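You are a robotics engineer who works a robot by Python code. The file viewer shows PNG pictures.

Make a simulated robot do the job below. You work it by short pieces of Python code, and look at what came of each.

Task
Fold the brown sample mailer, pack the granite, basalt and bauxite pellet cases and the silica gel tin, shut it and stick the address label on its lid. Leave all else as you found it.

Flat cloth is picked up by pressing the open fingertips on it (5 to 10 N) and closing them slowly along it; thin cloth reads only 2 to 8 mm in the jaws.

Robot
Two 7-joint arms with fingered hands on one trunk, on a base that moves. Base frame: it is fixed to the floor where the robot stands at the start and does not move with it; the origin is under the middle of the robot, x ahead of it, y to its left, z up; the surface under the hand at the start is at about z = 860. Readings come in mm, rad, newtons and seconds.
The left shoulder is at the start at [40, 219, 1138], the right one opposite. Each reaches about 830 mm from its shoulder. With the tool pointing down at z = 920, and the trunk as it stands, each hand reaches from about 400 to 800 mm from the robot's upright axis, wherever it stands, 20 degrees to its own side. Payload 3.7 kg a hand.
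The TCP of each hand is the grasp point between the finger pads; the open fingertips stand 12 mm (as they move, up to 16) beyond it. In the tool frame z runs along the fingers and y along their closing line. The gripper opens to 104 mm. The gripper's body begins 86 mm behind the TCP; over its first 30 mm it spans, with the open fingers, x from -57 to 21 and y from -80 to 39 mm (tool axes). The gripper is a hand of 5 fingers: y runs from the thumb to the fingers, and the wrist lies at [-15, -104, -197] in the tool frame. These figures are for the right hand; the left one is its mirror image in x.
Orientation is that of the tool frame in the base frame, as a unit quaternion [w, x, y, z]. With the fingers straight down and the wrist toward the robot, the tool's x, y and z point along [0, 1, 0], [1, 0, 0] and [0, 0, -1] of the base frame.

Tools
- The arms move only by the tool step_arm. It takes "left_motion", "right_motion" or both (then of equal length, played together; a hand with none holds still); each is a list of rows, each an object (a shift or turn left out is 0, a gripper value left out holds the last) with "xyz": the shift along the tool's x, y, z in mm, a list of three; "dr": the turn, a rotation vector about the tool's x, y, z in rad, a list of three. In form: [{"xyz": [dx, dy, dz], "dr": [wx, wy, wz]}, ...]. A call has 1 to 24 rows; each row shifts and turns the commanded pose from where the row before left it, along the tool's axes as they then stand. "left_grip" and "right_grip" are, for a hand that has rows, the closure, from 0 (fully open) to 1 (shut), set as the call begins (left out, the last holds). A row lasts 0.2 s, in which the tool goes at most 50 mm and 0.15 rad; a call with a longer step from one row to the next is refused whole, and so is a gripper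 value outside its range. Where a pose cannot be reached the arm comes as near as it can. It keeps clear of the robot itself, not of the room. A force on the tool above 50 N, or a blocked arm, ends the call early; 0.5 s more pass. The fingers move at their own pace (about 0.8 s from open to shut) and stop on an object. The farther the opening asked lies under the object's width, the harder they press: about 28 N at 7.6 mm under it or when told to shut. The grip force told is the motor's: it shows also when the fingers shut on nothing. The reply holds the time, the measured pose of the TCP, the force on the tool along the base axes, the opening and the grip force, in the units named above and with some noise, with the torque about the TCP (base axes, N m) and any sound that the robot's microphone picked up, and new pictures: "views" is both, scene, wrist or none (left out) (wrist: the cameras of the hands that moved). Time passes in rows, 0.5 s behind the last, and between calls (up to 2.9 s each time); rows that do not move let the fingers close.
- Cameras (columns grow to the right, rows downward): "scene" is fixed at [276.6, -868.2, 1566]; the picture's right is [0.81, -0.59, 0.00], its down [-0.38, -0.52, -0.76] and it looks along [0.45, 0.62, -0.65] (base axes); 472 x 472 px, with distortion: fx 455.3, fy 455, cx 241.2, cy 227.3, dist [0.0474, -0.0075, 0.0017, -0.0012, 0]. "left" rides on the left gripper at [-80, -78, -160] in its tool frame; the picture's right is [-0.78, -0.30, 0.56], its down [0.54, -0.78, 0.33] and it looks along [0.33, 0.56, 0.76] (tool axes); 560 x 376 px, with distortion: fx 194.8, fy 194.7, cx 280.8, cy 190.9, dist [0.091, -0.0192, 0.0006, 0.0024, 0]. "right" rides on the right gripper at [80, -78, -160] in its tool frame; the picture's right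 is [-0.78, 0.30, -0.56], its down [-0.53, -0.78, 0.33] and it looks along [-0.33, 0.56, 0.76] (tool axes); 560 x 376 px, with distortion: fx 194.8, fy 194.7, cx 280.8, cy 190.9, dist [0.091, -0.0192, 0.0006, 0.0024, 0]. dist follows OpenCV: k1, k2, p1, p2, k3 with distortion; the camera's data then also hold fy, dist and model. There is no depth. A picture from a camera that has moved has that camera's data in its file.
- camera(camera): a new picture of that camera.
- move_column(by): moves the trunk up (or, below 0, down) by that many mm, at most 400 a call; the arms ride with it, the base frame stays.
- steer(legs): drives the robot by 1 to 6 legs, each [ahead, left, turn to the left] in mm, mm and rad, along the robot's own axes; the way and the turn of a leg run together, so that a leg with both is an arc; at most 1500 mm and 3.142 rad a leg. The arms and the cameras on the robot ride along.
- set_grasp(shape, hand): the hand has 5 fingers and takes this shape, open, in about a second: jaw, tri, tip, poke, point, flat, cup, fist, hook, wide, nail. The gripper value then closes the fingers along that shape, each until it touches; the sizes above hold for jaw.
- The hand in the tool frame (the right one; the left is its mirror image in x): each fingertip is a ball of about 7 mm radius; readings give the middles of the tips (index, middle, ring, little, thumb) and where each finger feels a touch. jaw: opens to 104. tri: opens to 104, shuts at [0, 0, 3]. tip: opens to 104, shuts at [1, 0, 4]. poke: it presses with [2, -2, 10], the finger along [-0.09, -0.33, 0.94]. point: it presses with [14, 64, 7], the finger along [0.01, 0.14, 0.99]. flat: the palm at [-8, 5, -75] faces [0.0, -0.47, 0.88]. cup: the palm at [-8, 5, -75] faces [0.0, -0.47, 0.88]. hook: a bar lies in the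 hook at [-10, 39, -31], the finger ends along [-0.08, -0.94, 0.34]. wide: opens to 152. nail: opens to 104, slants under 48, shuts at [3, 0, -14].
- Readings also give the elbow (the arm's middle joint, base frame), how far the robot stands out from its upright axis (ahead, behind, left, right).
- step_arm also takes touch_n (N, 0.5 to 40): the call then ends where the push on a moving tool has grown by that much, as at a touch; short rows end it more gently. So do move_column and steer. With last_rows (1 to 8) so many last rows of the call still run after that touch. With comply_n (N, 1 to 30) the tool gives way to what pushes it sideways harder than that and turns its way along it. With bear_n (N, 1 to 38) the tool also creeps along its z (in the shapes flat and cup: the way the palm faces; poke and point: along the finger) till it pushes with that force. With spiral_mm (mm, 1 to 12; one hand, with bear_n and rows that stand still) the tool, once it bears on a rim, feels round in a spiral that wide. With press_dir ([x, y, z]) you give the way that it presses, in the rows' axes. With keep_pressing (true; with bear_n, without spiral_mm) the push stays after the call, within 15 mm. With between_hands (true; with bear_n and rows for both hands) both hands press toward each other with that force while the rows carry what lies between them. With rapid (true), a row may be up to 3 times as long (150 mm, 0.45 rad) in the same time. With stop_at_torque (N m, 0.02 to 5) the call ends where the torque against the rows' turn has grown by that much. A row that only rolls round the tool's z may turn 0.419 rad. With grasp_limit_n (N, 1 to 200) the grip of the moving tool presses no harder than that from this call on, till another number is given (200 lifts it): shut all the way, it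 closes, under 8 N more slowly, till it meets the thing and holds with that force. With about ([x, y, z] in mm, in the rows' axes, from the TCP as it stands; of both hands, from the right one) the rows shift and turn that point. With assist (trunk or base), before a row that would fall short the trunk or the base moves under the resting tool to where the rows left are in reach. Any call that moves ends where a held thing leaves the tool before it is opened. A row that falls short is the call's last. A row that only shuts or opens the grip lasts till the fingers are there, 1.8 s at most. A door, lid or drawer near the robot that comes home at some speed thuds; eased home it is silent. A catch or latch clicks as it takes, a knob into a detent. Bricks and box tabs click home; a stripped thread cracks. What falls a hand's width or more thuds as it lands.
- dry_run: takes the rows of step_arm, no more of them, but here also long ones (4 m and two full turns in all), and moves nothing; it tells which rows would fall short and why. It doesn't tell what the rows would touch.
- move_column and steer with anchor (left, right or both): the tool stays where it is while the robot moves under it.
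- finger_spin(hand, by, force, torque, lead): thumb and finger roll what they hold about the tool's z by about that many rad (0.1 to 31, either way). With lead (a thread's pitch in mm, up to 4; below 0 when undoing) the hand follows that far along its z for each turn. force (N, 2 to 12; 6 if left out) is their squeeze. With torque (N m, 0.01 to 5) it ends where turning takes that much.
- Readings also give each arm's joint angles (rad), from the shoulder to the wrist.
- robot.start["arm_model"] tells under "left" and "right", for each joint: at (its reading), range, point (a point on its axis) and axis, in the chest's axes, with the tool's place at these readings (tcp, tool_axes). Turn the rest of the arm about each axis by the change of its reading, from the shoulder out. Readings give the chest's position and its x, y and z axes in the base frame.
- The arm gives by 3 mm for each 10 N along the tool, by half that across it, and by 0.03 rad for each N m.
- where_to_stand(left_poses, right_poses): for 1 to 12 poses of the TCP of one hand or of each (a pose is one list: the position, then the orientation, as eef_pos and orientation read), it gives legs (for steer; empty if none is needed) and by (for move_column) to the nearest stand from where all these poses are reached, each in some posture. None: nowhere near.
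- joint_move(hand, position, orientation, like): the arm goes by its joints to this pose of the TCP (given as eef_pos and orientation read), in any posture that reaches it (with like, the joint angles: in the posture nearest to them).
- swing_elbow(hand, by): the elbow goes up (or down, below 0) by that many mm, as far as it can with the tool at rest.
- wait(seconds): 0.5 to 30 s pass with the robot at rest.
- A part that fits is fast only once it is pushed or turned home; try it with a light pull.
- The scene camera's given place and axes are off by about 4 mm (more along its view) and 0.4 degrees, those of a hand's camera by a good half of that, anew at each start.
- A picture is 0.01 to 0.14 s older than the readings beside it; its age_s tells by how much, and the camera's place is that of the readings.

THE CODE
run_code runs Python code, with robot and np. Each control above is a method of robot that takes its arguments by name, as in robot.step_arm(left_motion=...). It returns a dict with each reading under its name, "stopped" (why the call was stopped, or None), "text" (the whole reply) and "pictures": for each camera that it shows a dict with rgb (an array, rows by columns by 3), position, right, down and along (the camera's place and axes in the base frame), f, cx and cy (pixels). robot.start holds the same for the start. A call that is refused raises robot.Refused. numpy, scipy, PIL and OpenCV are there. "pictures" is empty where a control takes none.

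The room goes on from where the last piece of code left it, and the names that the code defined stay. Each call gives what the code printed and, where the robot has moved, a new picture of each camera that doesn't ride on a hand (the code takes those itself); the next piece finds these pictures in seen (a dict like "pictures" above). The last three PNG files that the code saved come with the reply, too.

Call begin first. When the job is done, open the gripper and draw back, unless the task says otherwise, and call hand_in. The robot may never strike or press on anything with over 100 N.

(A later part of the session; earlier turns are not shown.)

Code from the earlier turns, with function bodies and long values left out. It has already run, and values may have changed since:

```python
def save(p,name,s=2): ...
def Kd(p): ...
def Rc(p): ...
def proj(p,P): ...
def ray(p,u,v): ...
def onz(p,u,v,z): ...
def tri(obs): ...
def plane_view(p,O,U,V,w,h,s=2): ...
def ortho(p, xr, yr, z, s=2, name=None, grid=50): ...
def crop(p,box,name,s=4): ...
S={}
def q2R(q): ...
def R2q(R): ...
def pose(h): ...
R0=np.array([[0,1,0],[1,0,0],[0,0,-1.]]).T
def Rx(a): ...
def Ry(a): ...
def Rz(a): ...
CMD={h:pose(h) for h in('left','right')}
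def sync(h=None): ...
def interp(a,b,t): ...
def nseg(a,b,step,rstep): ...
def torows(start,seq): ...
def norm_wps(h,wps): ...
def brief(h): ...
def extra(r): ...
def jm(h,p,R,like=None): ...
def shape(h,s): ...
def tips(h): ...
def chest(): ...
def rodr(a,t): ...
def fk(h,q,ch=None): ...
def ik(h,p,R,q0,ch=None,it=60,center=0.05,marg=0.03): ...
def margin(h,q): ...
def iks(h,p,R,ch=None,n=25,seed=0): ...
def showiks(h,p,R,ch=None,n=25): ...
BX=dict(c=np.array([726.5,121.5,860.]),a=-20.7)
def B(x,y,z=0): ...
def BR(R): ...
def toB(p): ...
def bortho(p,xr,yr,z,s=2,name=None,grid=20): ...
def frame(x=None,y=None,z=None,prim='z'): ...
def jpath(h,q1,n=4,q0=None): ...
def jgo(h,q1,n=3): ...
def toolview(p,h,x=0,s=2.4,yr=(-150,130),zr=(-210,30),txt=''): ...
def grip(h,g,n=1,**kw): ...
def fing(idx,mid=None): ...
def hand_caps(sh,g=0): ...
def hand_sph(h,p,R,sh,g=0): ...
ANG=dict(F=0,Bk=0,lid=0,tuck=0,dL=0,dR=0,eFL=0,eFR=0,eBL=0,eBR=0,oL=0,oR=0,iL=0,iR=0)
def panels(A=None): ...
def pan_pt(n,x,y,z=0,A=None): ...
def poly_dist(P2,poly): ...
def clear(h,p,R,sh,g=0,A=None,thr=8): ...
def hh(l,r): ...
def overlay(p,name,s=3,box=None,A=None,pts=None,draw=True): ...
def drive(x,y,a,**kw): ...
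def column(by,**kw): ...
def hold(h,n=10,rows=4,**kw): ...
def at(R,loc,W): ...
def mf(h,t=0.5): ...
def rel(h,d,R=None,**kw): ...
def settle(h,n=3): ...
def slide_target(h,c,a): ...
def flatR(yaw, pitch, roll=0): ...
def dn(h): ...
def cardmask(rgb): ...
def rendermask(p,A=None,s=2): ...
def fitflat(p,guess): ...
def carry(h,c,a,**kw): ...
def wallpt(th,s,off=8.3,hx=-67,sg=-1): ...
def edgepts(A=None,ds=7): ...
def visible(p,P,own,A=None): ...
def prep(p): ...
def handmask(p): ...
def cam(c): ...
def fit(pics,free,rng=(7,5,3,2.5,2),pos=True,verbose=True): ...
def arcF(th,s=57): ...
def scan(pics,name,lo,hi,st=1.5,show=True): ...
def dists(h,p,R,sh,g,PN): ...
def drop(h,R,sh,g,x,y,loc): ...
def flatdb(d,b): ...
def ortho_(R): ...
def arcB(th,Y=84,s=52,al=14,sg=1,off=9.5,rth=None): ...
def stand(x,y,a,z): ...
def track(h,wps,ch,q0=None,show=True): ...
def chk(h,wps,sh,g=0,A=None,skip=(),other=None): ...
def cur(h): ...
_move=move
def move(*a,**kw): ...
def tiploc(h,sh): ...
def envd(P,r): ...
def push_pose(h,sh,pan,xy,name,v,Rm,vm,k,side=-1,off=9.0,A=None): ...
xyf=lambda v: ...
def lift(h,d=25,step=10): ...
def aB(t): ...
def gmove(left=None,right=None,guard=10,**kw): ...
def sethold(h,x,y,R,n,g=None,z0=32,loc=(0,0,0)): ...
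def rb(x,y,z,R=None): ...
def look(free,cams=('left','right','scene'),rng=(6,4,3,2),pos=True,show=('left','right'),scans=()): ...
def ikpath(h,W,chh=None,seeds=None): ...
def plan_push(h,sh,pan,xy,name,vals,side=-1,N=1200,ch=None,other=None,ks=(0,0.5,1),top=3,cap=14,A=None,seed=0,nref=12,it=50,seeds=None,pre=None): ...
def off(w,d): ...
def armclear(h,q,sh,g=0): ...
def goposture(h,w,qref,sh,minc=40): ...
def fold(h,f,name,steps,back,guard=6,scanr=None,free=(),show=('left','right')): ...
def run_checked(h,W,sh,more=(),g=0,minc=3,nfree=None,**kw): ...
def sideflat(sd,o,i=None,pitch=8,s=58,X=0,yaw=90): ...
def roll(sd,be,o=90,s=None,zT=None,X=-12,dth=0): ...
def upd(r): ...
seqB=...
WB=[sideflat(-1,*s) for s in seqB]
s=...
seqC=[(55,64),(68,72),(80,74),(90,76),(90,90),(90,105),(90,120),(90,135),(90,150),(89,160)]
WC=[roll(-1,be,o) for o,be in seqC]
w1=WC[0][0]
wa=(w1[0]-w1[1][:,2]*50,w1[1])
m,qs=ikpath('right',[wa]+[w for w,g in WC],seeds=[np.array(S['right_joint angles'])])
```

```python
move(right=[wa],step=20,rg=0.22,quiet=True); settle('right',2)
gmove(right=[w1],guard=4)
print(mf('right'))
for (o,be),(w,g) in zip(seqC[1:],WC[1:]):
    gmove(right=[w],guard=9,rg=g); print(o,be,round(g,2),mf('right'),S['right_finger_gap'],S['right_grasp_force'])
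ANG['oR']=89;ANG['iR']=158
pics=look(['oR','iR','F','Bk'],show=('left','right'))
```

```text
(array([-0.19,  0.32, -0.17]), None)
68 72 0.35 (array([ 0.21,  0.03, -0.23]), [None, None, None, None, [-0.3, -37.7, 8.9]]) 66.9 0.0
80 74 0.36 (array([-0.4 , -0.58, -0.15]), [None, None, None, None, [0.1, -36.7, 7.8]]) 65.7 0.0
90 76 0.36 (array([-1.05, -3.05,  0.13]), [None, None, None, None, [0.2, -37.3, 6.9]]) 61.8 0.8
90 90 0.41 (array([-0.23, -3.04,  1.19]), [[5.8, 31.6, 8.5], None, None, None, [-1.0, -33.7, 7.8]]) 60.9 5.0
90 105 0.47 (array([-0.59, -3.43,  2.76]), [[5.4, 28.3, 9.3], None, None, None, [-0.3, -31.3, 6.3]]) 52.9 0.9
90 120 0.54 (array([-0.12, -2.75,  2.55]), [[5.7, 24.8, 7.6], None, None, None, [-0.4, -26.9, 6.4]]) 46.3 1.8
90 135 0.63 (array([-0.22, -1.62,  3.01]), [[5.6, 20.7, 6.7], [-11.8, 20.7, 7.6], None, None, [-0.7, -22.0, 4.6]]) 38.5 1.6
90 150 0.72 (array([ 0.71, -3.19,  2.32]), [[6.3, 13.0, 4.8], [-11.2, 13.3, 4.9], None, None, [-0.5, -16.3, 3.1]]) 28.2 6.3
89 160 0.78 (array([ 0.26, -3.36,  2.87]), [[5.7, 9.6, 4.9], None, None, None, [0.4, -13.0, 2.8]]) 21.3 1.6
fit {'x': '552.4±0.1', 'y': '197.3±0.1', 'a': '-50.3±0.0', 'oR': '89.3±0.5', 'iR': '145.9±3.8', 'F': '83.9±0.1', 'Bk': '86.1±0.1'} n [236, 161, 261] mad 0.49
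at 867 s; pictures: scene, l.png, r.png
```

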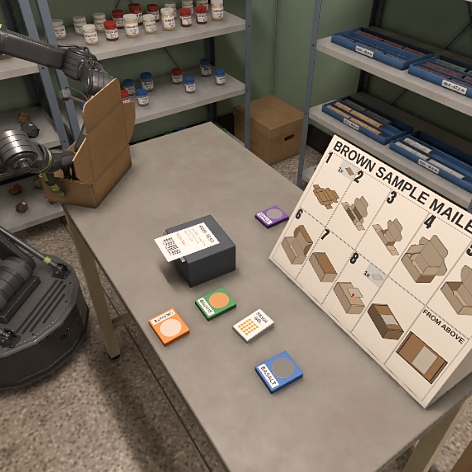

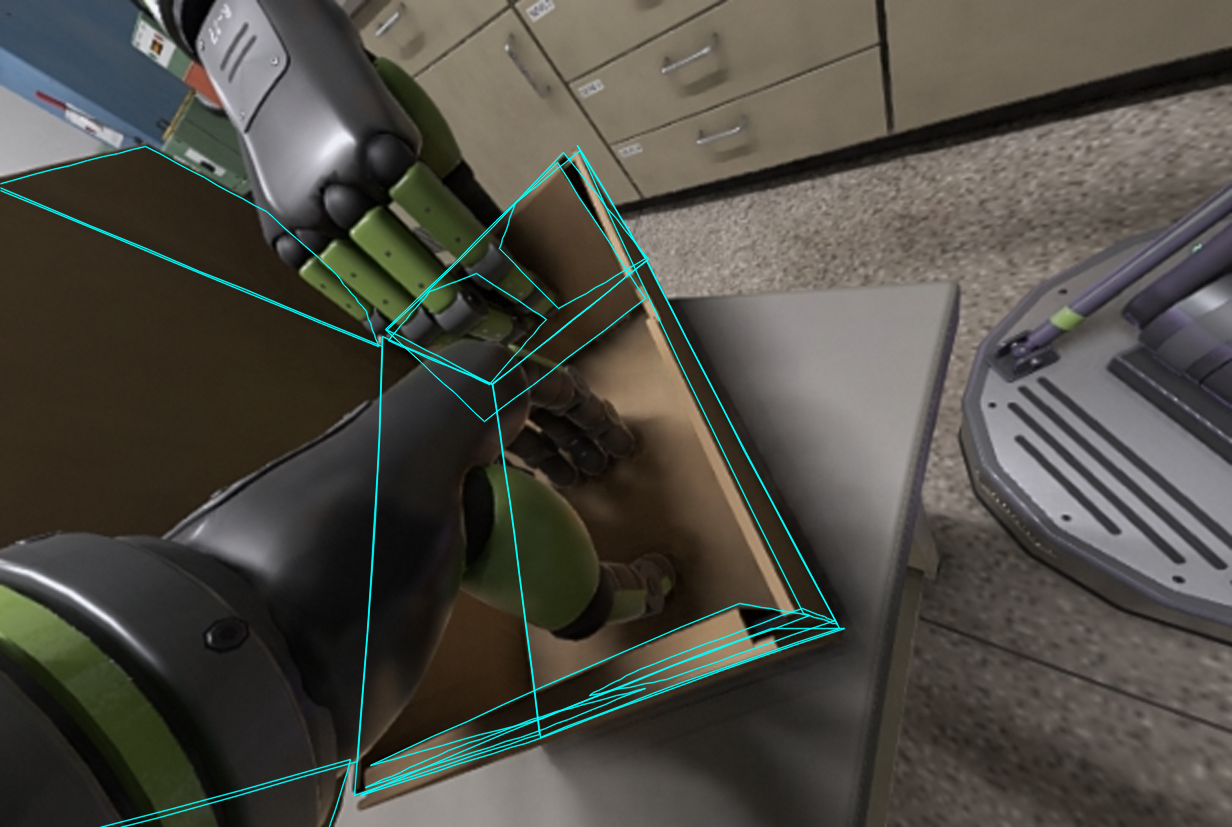

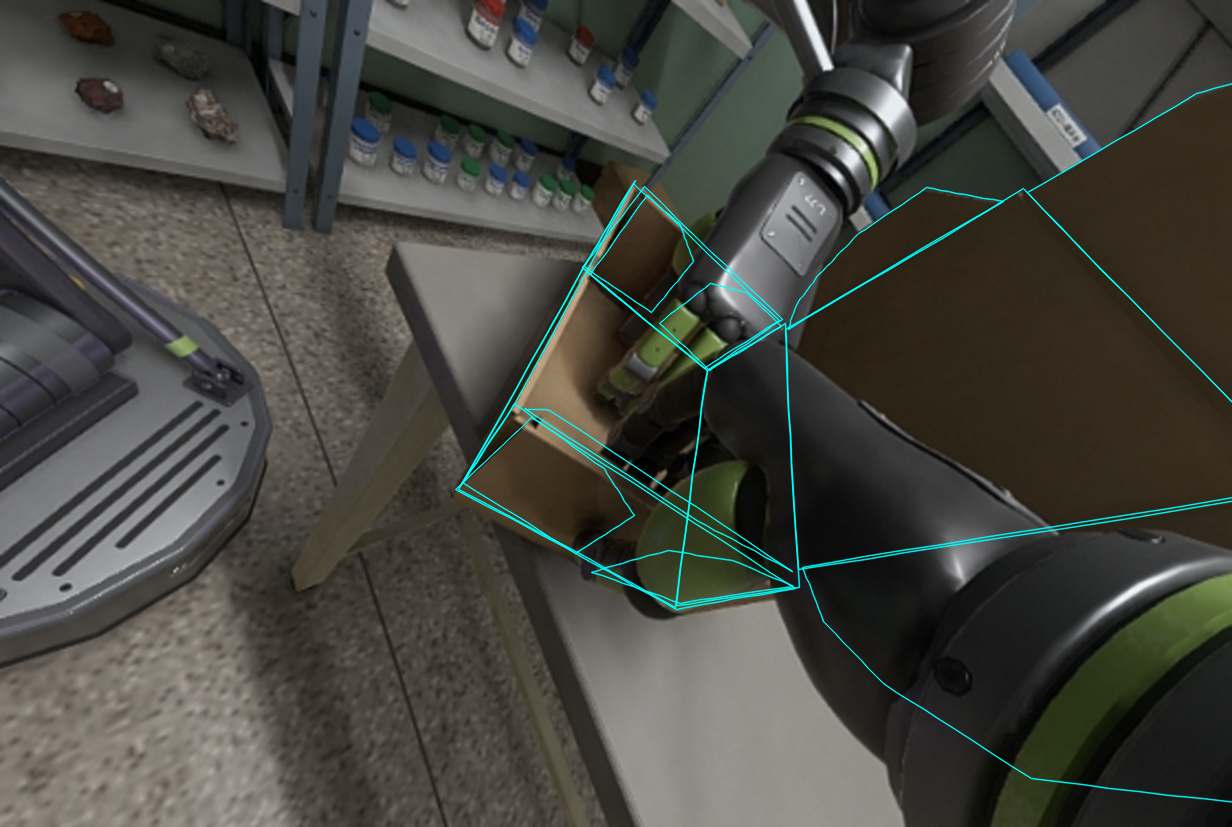

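```python
Rvr=BR(Rz(90)@R0)
gmove(right=[(B(-12,-95,38),Rvr)],guard=9,rg=0.78); print(mf('right'))
gmove(right=[(B(-12,-97,36),Rvr)],guard=9,rg=0.86); print(mf('right'),S['right_finger_gap'],S['right_grasp_force'])
gmove(right=[(B(-12,-99,36),Rvr)],guard=9)
r=grip('right',1,5,grasp_limit_n=16); print(mf('right'),S['right_finger_gap'],S['right_grasp_force'])
```

```text
(array([0.13, 0.69, 2.1 ]), [[6.1, 12.0, 6.1], None, None, None, [-0.5, -13.1, 2.6]])
(array([ 1.23, -1.4 ,  3.03]), [[5.7, 10.5, 5.1], [-10.5, 9.3, 3.8], [-28.6, 8.1, 1.0], None, [-0.2, -11.6, 2.3]]) 17.2 10.0
(array([0.13, 1.18, 3.17]), [[4.8, 9.9, 4.9], [-11.1, 10.7, 4.8], [-26.3, 8.8, 1.2], None, [0.5, -9.5, 2.2]]) 17.0 16.4
at 872 s; pictures: scene
```

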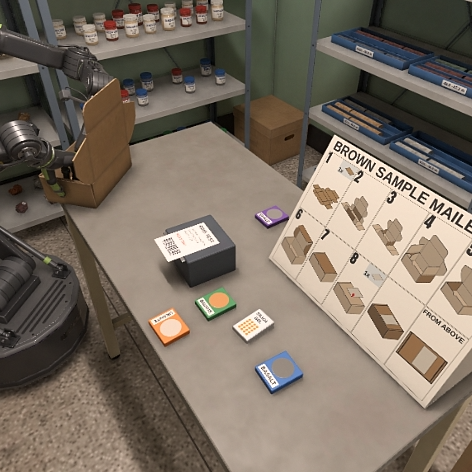

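```python
grip('right',0.74,3,grasp_limit_n=200)
gmove(right=[(B(-12,-93,36),Rvr),(B(-12,-92.5,18),Rvr)],guard=9); print(mf('right'))
gmove(right=[(B(-12,-95,18),Rvr)],guard=12,rg=0.82); print(mf('right'),S['right_finger_gap'],S['right_grasp_force'])
r=_move(right=[(B(-12,-98,18),Rvr)],step=1,rg=1,quiet=True); print(mf('right'),S['right_finger_gap'],S['right_grasp_force'])
r=_move(right=[(B(-12,-101,18),Rvr)],step=1,quiet=True); print(mf('right'),S['right_finger_gap'],S['right_grasp_force'])
```

```text
(array([ 0.03, -2.55,  1.71]), [[6.4, 11.7, 4.8], [-11.2, 12.4, 5.0], [-27.1, 12.2, 0.5], None, [0.2, -14.1, 2.3]])
(array([-0.7 , -6.65,  1.35]), [None, None, None, None, [0.8, -9.9, 1.6]]) 19.8 4.0
  STOP: stopped in row 1 (right hand): the held thing left the tool; the commanded pose is now the measured one
(array([  0.53, -10.62,   0.98]), [[7.2, 2.2, 2.4], [-9.5, 3.4, 2.9], [-27.0, 2.9, -1.2], None, [1.1, -5.4, 1.0]]) 10.0 28.1
(array([-0.56, -8.64, -0.07]), [[7.3, 2.5, 2.2], [-9.7, 3.0, 2.4], [-27.0, 3.9, -1.3], None, [1.2, -6.2, 0.7]]) 9.9 28.3
at 880 s; pictures: scene
```

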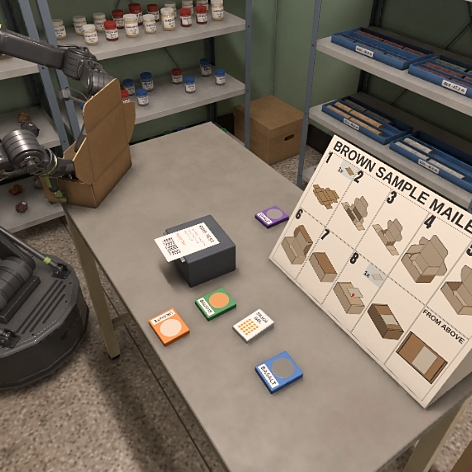

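```python
r=_move(right=[(B(-12,-104,18),Rvr)],step=1,quiet=True); print(mf('right'),S['right_finger_gap'],S['right_grasp_force'])
grip('right',0.68,3); print(mf('right'))
gmove(right=[(B(-12,-101,42),Rvr)],guard=6)
ANG['oR']=90;ANG['iR']=178
pics=[cam('left'),cam('right')]; crop(pics[0],(150,40,330,200),'l.png',5)
r=grip('right',1,5,grasp_limit_n=14); print(mf('right'),S['right_finger_gap'],S['right_grasp_force'])
```

```text
(array([-1.25, -4.01,  0.37]), [[5.0, 3.7, 1.3], [-10.5, 4.5, 2.0], [-26.8, 4.0, -0.7], None, [1.2, -5.2, 1.6]]) 10.1 28.5
(array([-0.22, -0.06,  0.39]), None)
  SOUND: heard: click, click
(array([ 0.26, -0.08,  0.41]), [[6.6, 0.0, 4.2], [-11.0, -0.6, 3.3], [-27.3, -0.5, 1.0], [-43.3, -1.0, -12.2], [0.3, -10.8, 2.9]]) 2.6 13.9
at 889 s; pictures: scene, l.png
```

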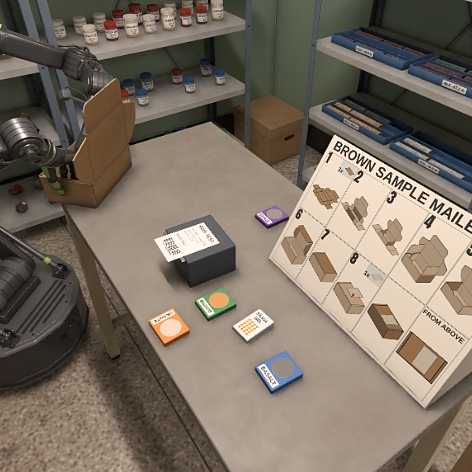

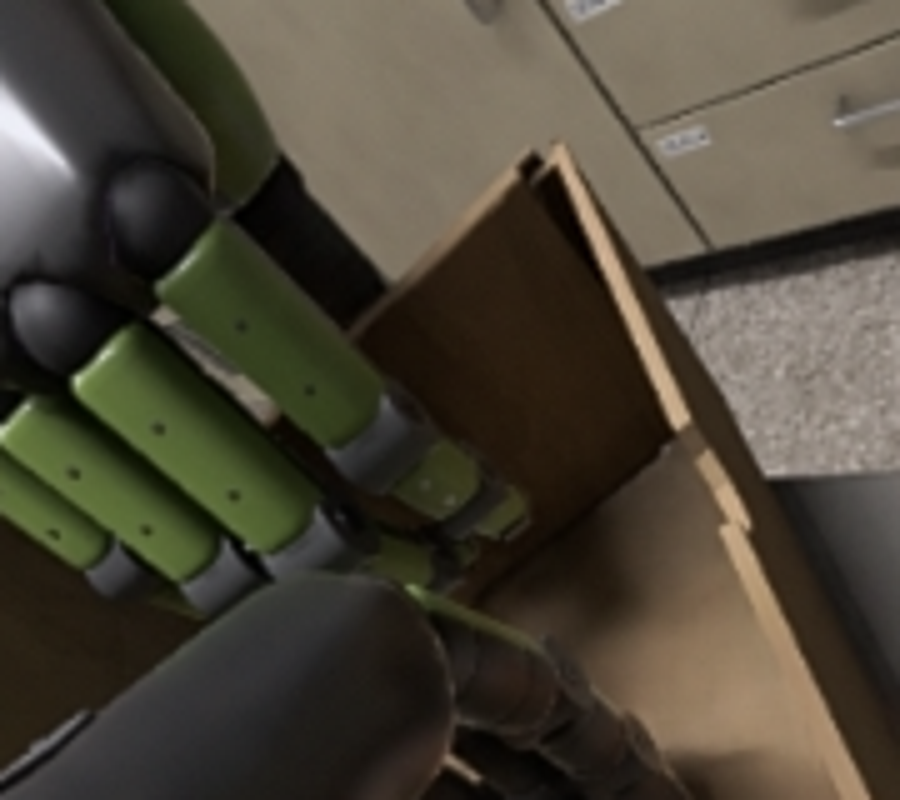

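```python
grip('right',0.68,4,grasp_limit_n=200)
gmove(right=[(B(-12,-101,110),Rvr),(B(-40,-130,150),Rvr)],guard=5,step=12)
settle('right',2)
ANG['oR']=90;ANG['iR']=180;ANG['eFR']=90;ANG['eBR']=90;ANG['F']=86
pics=look(['F','Bk','oR','oL','lid'],show=())
crop(pics[0],(150,40,400,376),'l.png',3.5)
crop(pics[1],(160,80,440,330),'r.png',4)
```

```text
fit {'x': '551.0±0.1', 'y': '197.8±0.2', 'a': '-50.5±0.0', 'F': '86.1±0.2', 'Bk': '84.5±0.3', 'oR': '89.8±0.3', 'oL': '90.4±0.1', 'lid': '2.9±0.5'} n [308, 194, 303] mad 0.56
at 897 s; pictures: scene, l.png, r.png
```

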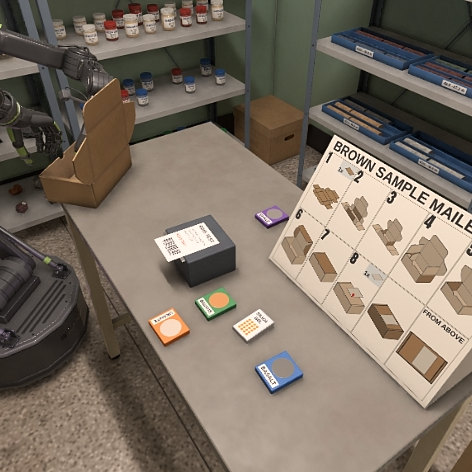

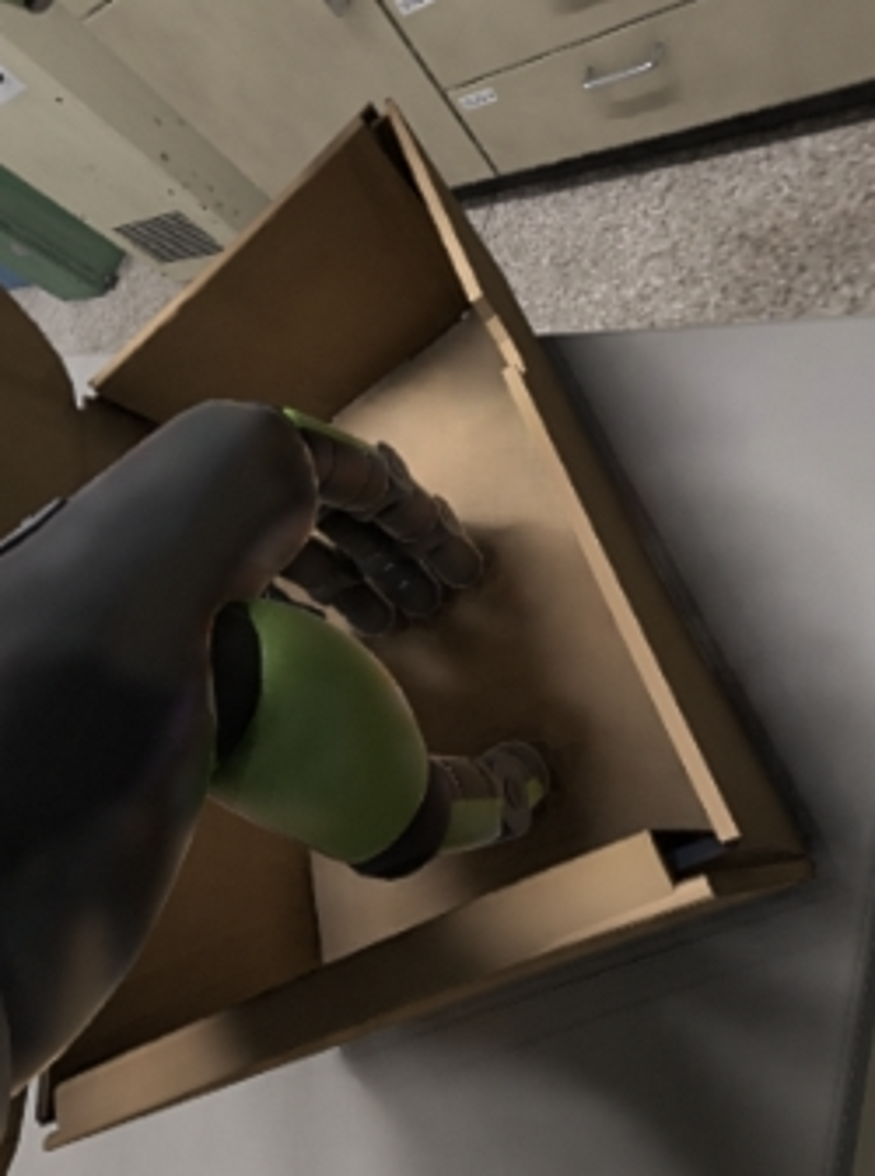

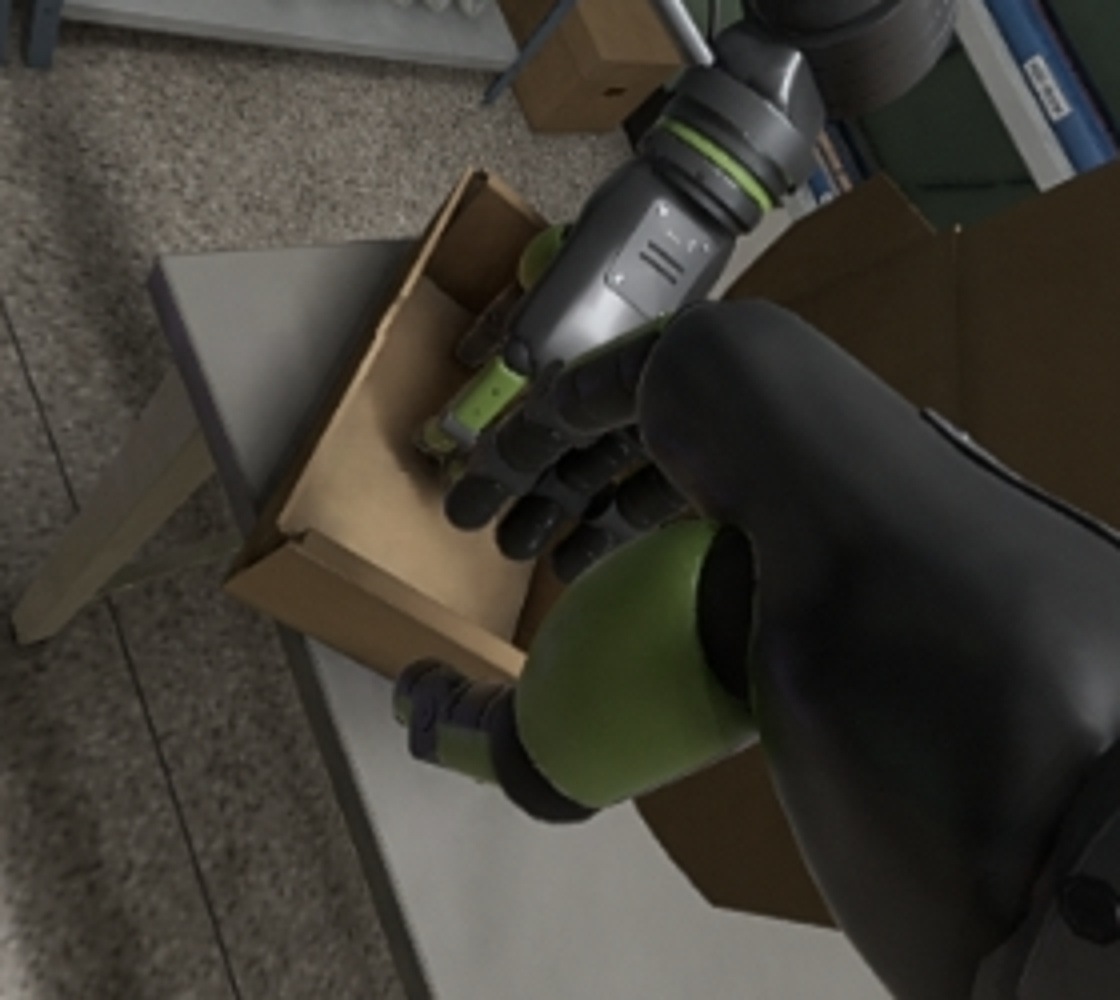

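```python
ANG['Bk']=86;ANG['lid']=1
def tuckw(lid,t,phi,r=50,Y=-35):
    A={'lid':lid,'tuck':t}
    P=pan_pt('tuck',271+r,Y,0,A); R=BR(Ry(-phi)@R0)
    return at(R,(0,0,3),P)
seqT=[(1,0,-3),(5,8,14),(5,20,25),(4,35,38),(2,50,48),(0,65,57),(-2,80,66),(-4,92,74),(-5,101,80)]
WT=[tuckw(*s) for s in seqT]
for s,w in zip(seqT,WT):
    print(s,toB(w[0]).round(),clear('right',*w,'jaw',0.95,{'lid':s[0],'tuck':s[1]}),hh(cur('left'),(*w,'jaw',1)))
wa=off(WT[0],[0,0,50]); wb=(B(-30,-110,330),BR(Rz(40)@R0))
m,qs=ikpath('right',[wb,wa]+WT,seeds=[np.array(S['right_joint angles'])]);print(m,qs[1],qs[-1])
chk('right',[wb,wa,WT[0]],'jaw',0.6,other=cur('left')); r=move(right=[wb,wa]+WT,dry=True)
```

```text
(1, 0, -3) [ 82. -35. 258.] {'tuck': ('lit2', -1.4)} (139, 'wj', 'th2')
(5, 8, 14) [ 61. -35. 257.] {'tuck': ('lit2', -2.5)} (131, 'wj', 'th1')
(5, 20, 25) [ 51. -35. 254.] {'tuck': ('lit2', -2.3)} (126, 'wj', 'th1')
(4, 35, 38) [ 42. -35. 248.] {'tuck': ('lit2', -2.0)} (115, 'cam', 'cam')
(2, 50, 48) [ 37. -35. 240.] {'tuck': ('lit2', -1.4)} (86, 'cam', 'cam')
(0, 65, 57) [ 35. -35. 230.] {'tuck': ('lit2', -0.4)} (61, 'cam', 'cam')
(-2, 80, 66) [ 35. -35. 219.] {'tuck': ('lit2', 0.5)} (42, 'cam', 'cam')
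(-4, 92, 74) [ 38. -35. 210.] {'tuck': ('ring2', 1.0)} (35, 'cam', 'cam')
(-5, 101, 80) [ 40. -35. 202.] {'tuck': ('ring2', 1.0)} (39, 'cam', 'cam')
0.2796425628628516 [ 1.87  0.26 -1.3   1.27  1.24 -1.66  0.97] [ 0.61  0.37 -1.1   2.   -1.21 -1.18  1.39]
right [(55.1, 'tuck', 'lit0'), (27.3, 'tuck', 'mid2'), (15.6, 'tuck', 'lit2')]
every row is in reach
right fingertips at the last pose, as now bent (base frame): [[558.0, 142.0, 1087.0], [545.0, 131.0, 1088.0], [530.0, 124.0, 1089.0], [511.0, 123.0, 1093.0], [547.0, 145.0, 1040.0]]
at 897 s; pictures: scene
```

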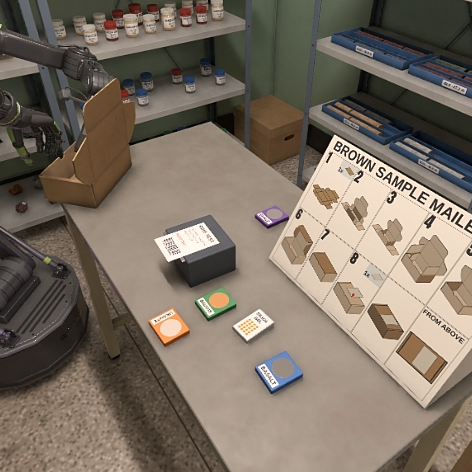

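```python
move(right=[wb,wa],step=30,rg=0.6,quiet=True); settle('right',2)
pics=look(['lid'],show=('right',))
print(ANG['lid'])
w=tuckw(ANG['lid'],0,ANG['lid']-4)
gmove(right=[w],guard=3)
r=grip('right',1,5,grasp_limit_n=16); print(mf('right'),S['right_finger_gap'],S['right_grasp_force'])
```

```text
fit {'x': '551.6±0.1', 'y': '197.0±0.1', 'a': '-50.4±0.0', 'lid': '1.0±0.1'} n [318, 465, 309] mad 0.50
1.0490478837937882
(array([-0.14,  0.53,  0.42]), [[4.7, -1.5, 3.9], [-11.3, -2.3, 4.0], [-26.8, -2.9, 0.8], [-41.0, -1.9, -9.9], [0.0, -4.9, 3.3]]) 0.1 16.3
at 908 s; pictures: scene, r.png
```

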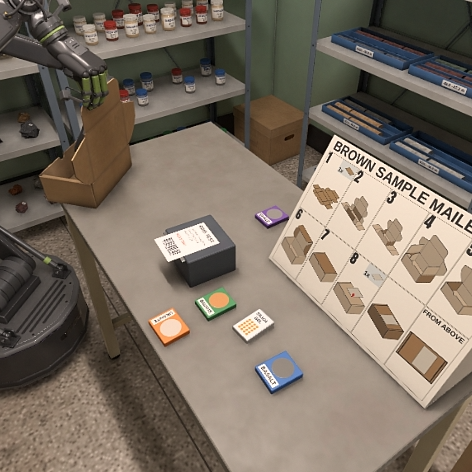

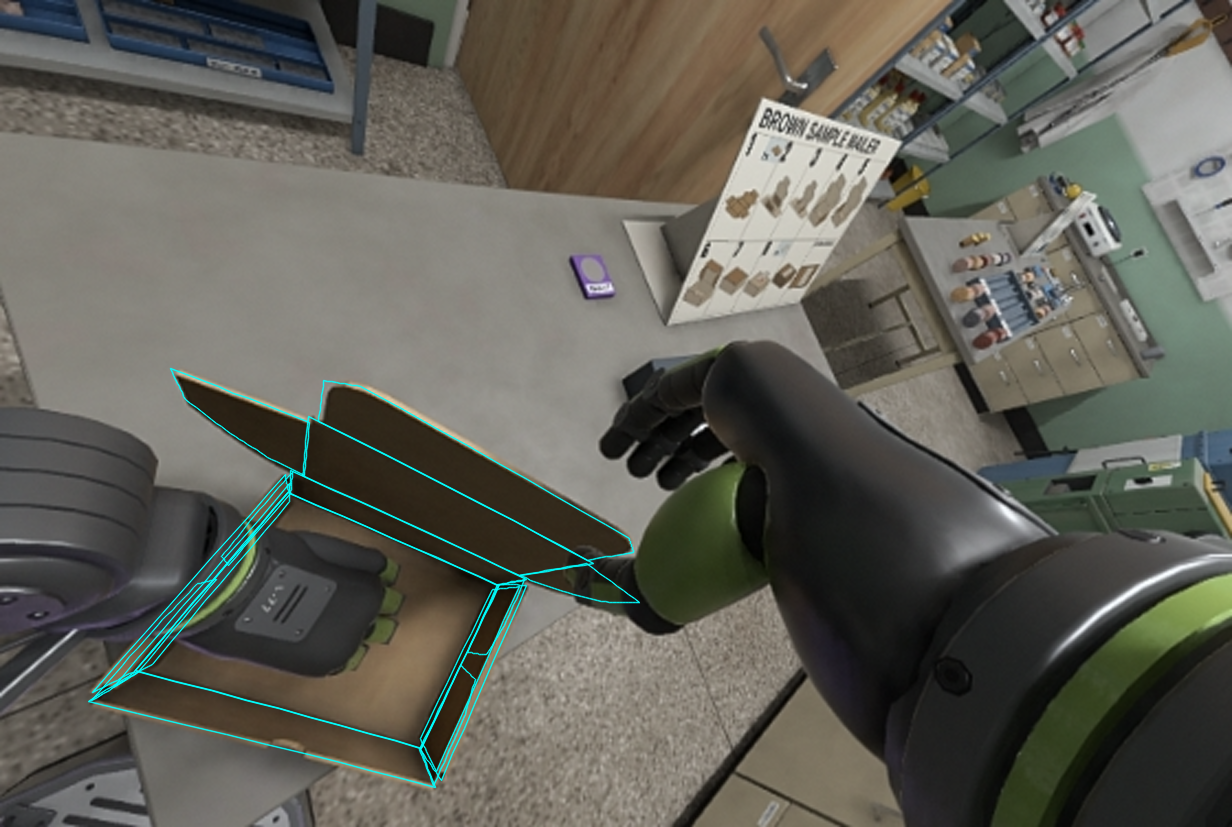

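```python
WT=[tuckw(*s) for s in seqT]
for s,w in list(zip(seqT,WT))[1:5]:
    gmove(right=[w],guard=12,step=5,rstep=0.08); print(s,mf('right'),S['right_finger_gap'],S['right_wrist_torque'])
ANG['lid'],ANG['tuck']=s[:2]
pics=look(['lid','tuck','Bk'],show=('left','scene'))
```

```text
(5, 8, 14) (array([ 0.09, -0.69,  3.51]), [[4.6, -1.7, 3.4], [-10.5, -2.7, 2.8], [-26.7, -1.8, -0.6], [-40.4, -1.2, -8.7], [0.2, -4.8, 4.3]]) 0.1 [0.0, 0.1, 0.16]
(5, 20, 25) (array([-0.49, -1.02,  4.68]), [[7.2, -1.6, 4.1], [-10.9, -2.0, 3.2], [-27.0, -1.6, 0.1], [-39.7, 0.0, -9.1], [-0.4, -5.7, 3.7]]) 0.1 [0.01, 0.09, 0.14]
(4, 35, 38) (array([-1.45, -0.24,  8.55]), [[7.4, -0.7, 3.3], [-11.2, -0.6, 3.5], [-27.8, 0.1, -0.3], [-39.9, 2.7, -9.9], [-0.8, -4.4, 4.7]]) 0.1 [-0.05, 0.15, 0.18]
(2, 50, 48) (array([-1.39, -0.84,  8.55]), [[6.6, -0.6, 3.9], [-12.3, -0.8, 4.4], [-28.1, -0.6, -1.6], [-39.9, 0.2, -9.6], [-0.6, -3.9, 3.1]]) 0.1 [-0.09, 0.13, 0.09]
fit {'x': '551.4±0.1', 'y': '197.1±0.1', 'a': '-50.2±0.0', 'lid': '6.2±0.4', 'tuck': '42.2±0.4', 'Bk': '85.9±0.2'} n [312, 169, 320] mad 0.51
at 915 s; pictures: scene, l.png, s.png
```

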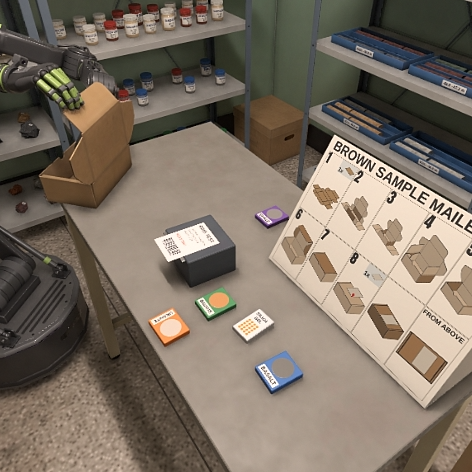

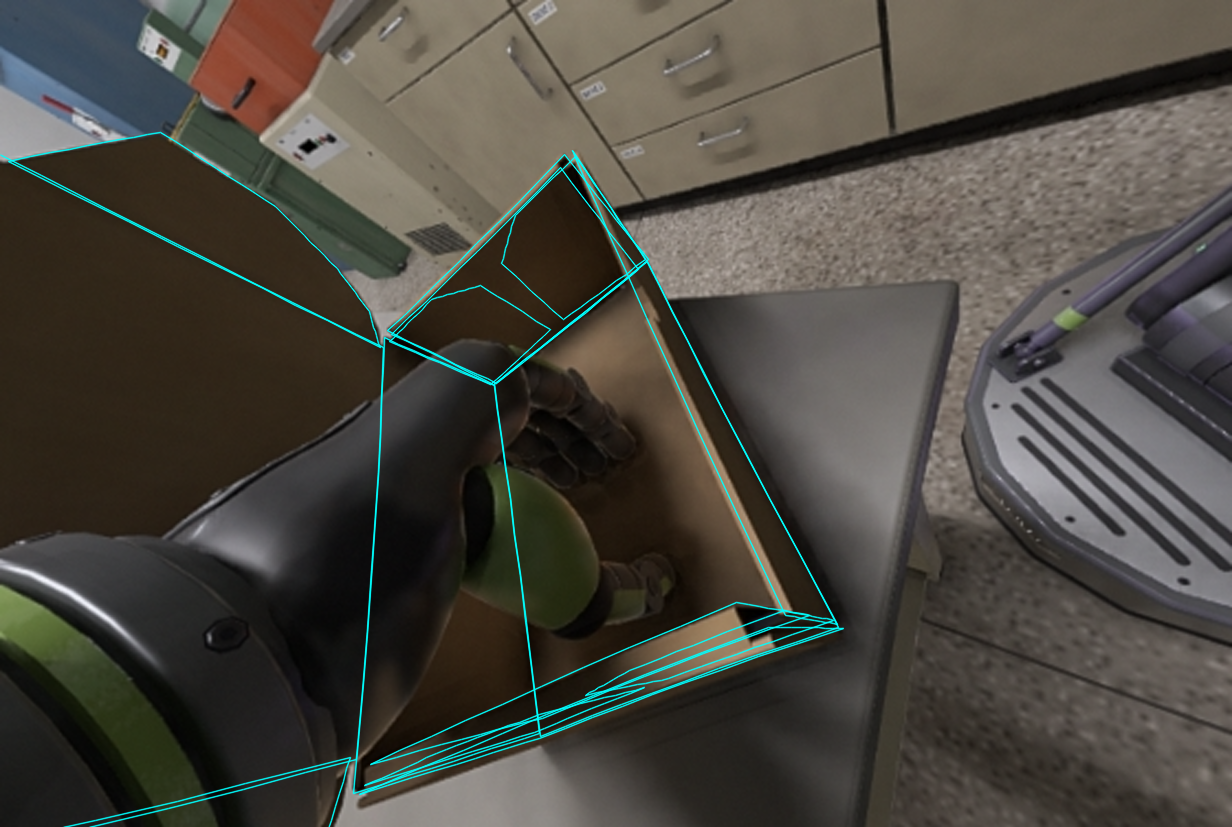

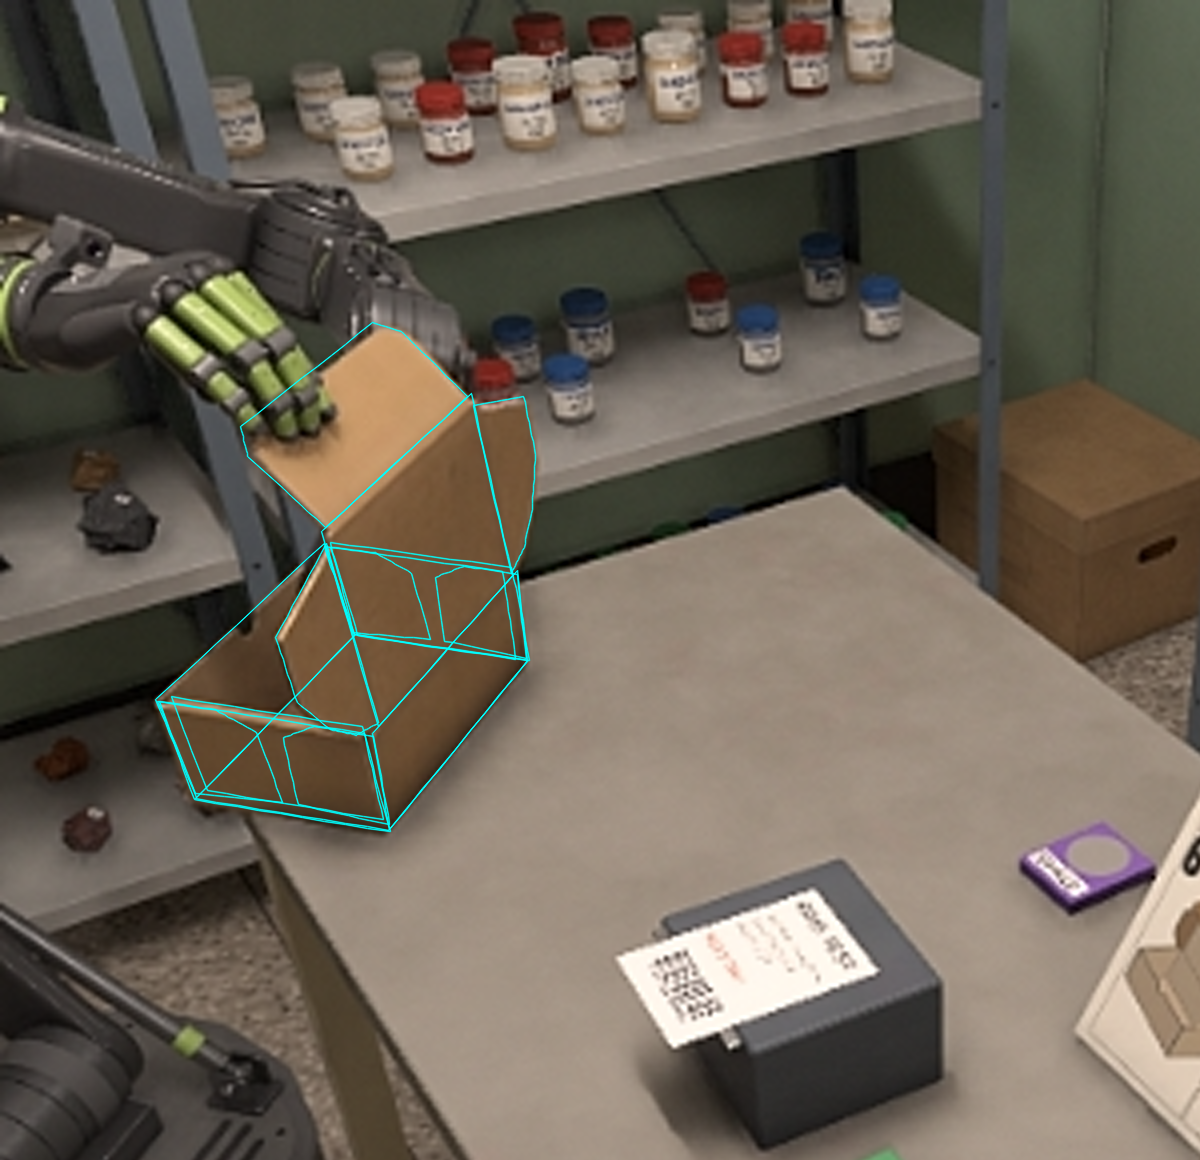

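```python
for s,w in list(zip(seqT,WT))[5:]:
    gmove(right=[w],guard=12,step=5,rstep=0.08); print(s,mf('right'),S['right_finger_gap'])
ANG['lid'],ANG['tuck']=s[0]+1,s[1]-4
pics=look(['lid','tuck','Bk'],show=('right','scene'))
```

```text
(0, 65, 57) (array([-1.34, -0.06,  6.14]), [[6.9, -0.8, 3.6], [-11.8, -1.9, 4.2], [-27.7, -0.7, 0.4], None, [-0.3, -4.0, 3.1]]) 0.1
(-2, 80, 66) (array([-1.17, -1.3 ,  4.4 ]), [[6.5, -0.8, 4.6], [-11.4, -1.2, 5.2], [-28.2, -1.5, -0.2], None, [-0.3, -4.8, 2.1]]) 0.1
(-4, 92, 74) (array([-0.6 , -1.53,  4.12]), [[6.2, -1.2, 5.1], [-11.0, -0.9, 5.4], [-28.2, -2.3, -0.4], None, [-0.5, -4.3, 1.9]]) 0.1
(-5, 101, 80) (array([-1.15, -0.54,  4.73]), [[6.2, -1.2, 4.7], [-10.1, -2.1, 5.0], [-27.1, -2.3, 0.5], None, [0.8, -5.6, 2.6]]) 0.1
fit {'x': '551.5±0.1', 'y': '196.4±0.1', 'a': '-50.5±0.0', 'lid': '-9.9±0.5', 'tuck': '101.3±0.2', 'Bk': '87.7±0.3'} n [299, 97, 319] mad 0.49
at 921 s; pictures: scene, r.png, s.png
```

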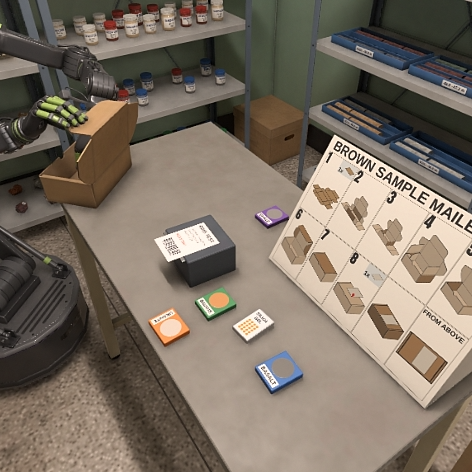

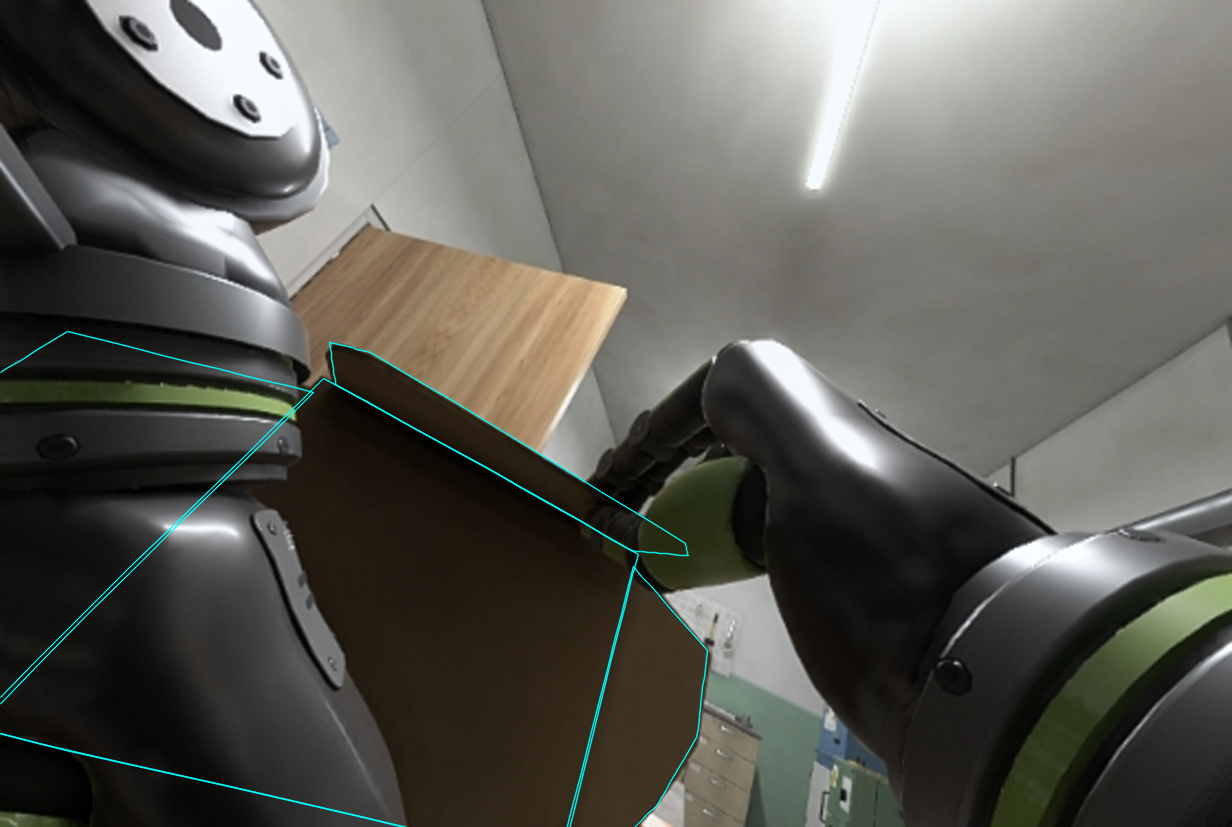

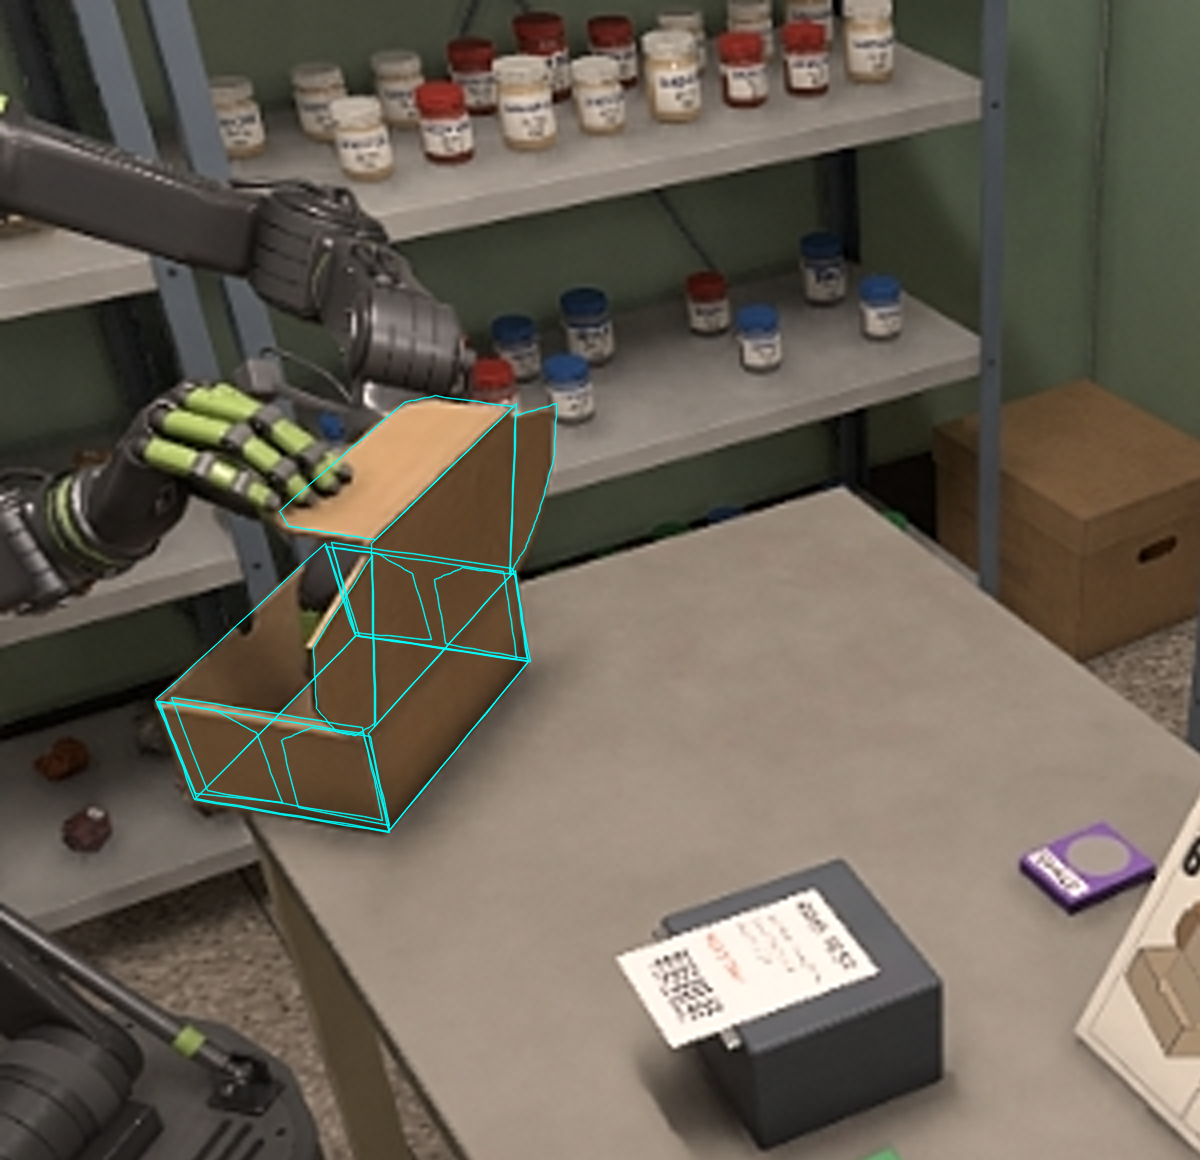

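```python
for s in [(0,85,72),(3,70,66)]:
    gmove(right=[tuckw(*s)],guard=12,step=5,rstep=0.08); print(s,mf('right'))
grip('right',0.55,4,grasp_limit_n=200); print(mf('right'))
p,R=CMD['right']
gmove(right=[(p-R[:,2]*45,R),(p-R[:,2]*60+Rz(BX['a'])@[0,-60,10],R)],guard=4,step=12)
ANG['Bk']=86;ANG['lid']=1;ANG['tuck']=66
pics=look(['lid','tuck'],show=('right','scene'),scans=[('tuck',45,90)])
```

```text
(0, 85, 72) (array([0.06, 0.23, 2.51]), [[6.1, -1.5, 4.6], [-9.7, -1.2, 5.4], [-26.7, -1.7, -1.0], None, [-0.5, -4.6, 1.4]])
(3, 70, 66) (array([ 0.55, -0.49,  0.73]), [[6.3, -2.3, 4.8], [-9.0, -2.4, 5.5], [-27.0, -1.5, -0.1], None, [-0.4, -5.2, 1.6]])
(array([0.1 , 0.22, 0.15]), None)
scan tuck [(67.5, 13.0), (84.0, 8.7), (46.5, 6.8)]
fit {'x': '551.6±0.1', 'y': '197.9±0.1', 'a': '-50.3±0.0', 'lid': '0.6±0.2', 'tuck': '69.5±0.3'} n [305, 180, 329] mad 0.52
at 932 s; pictures: scene, r.png, s.png
```

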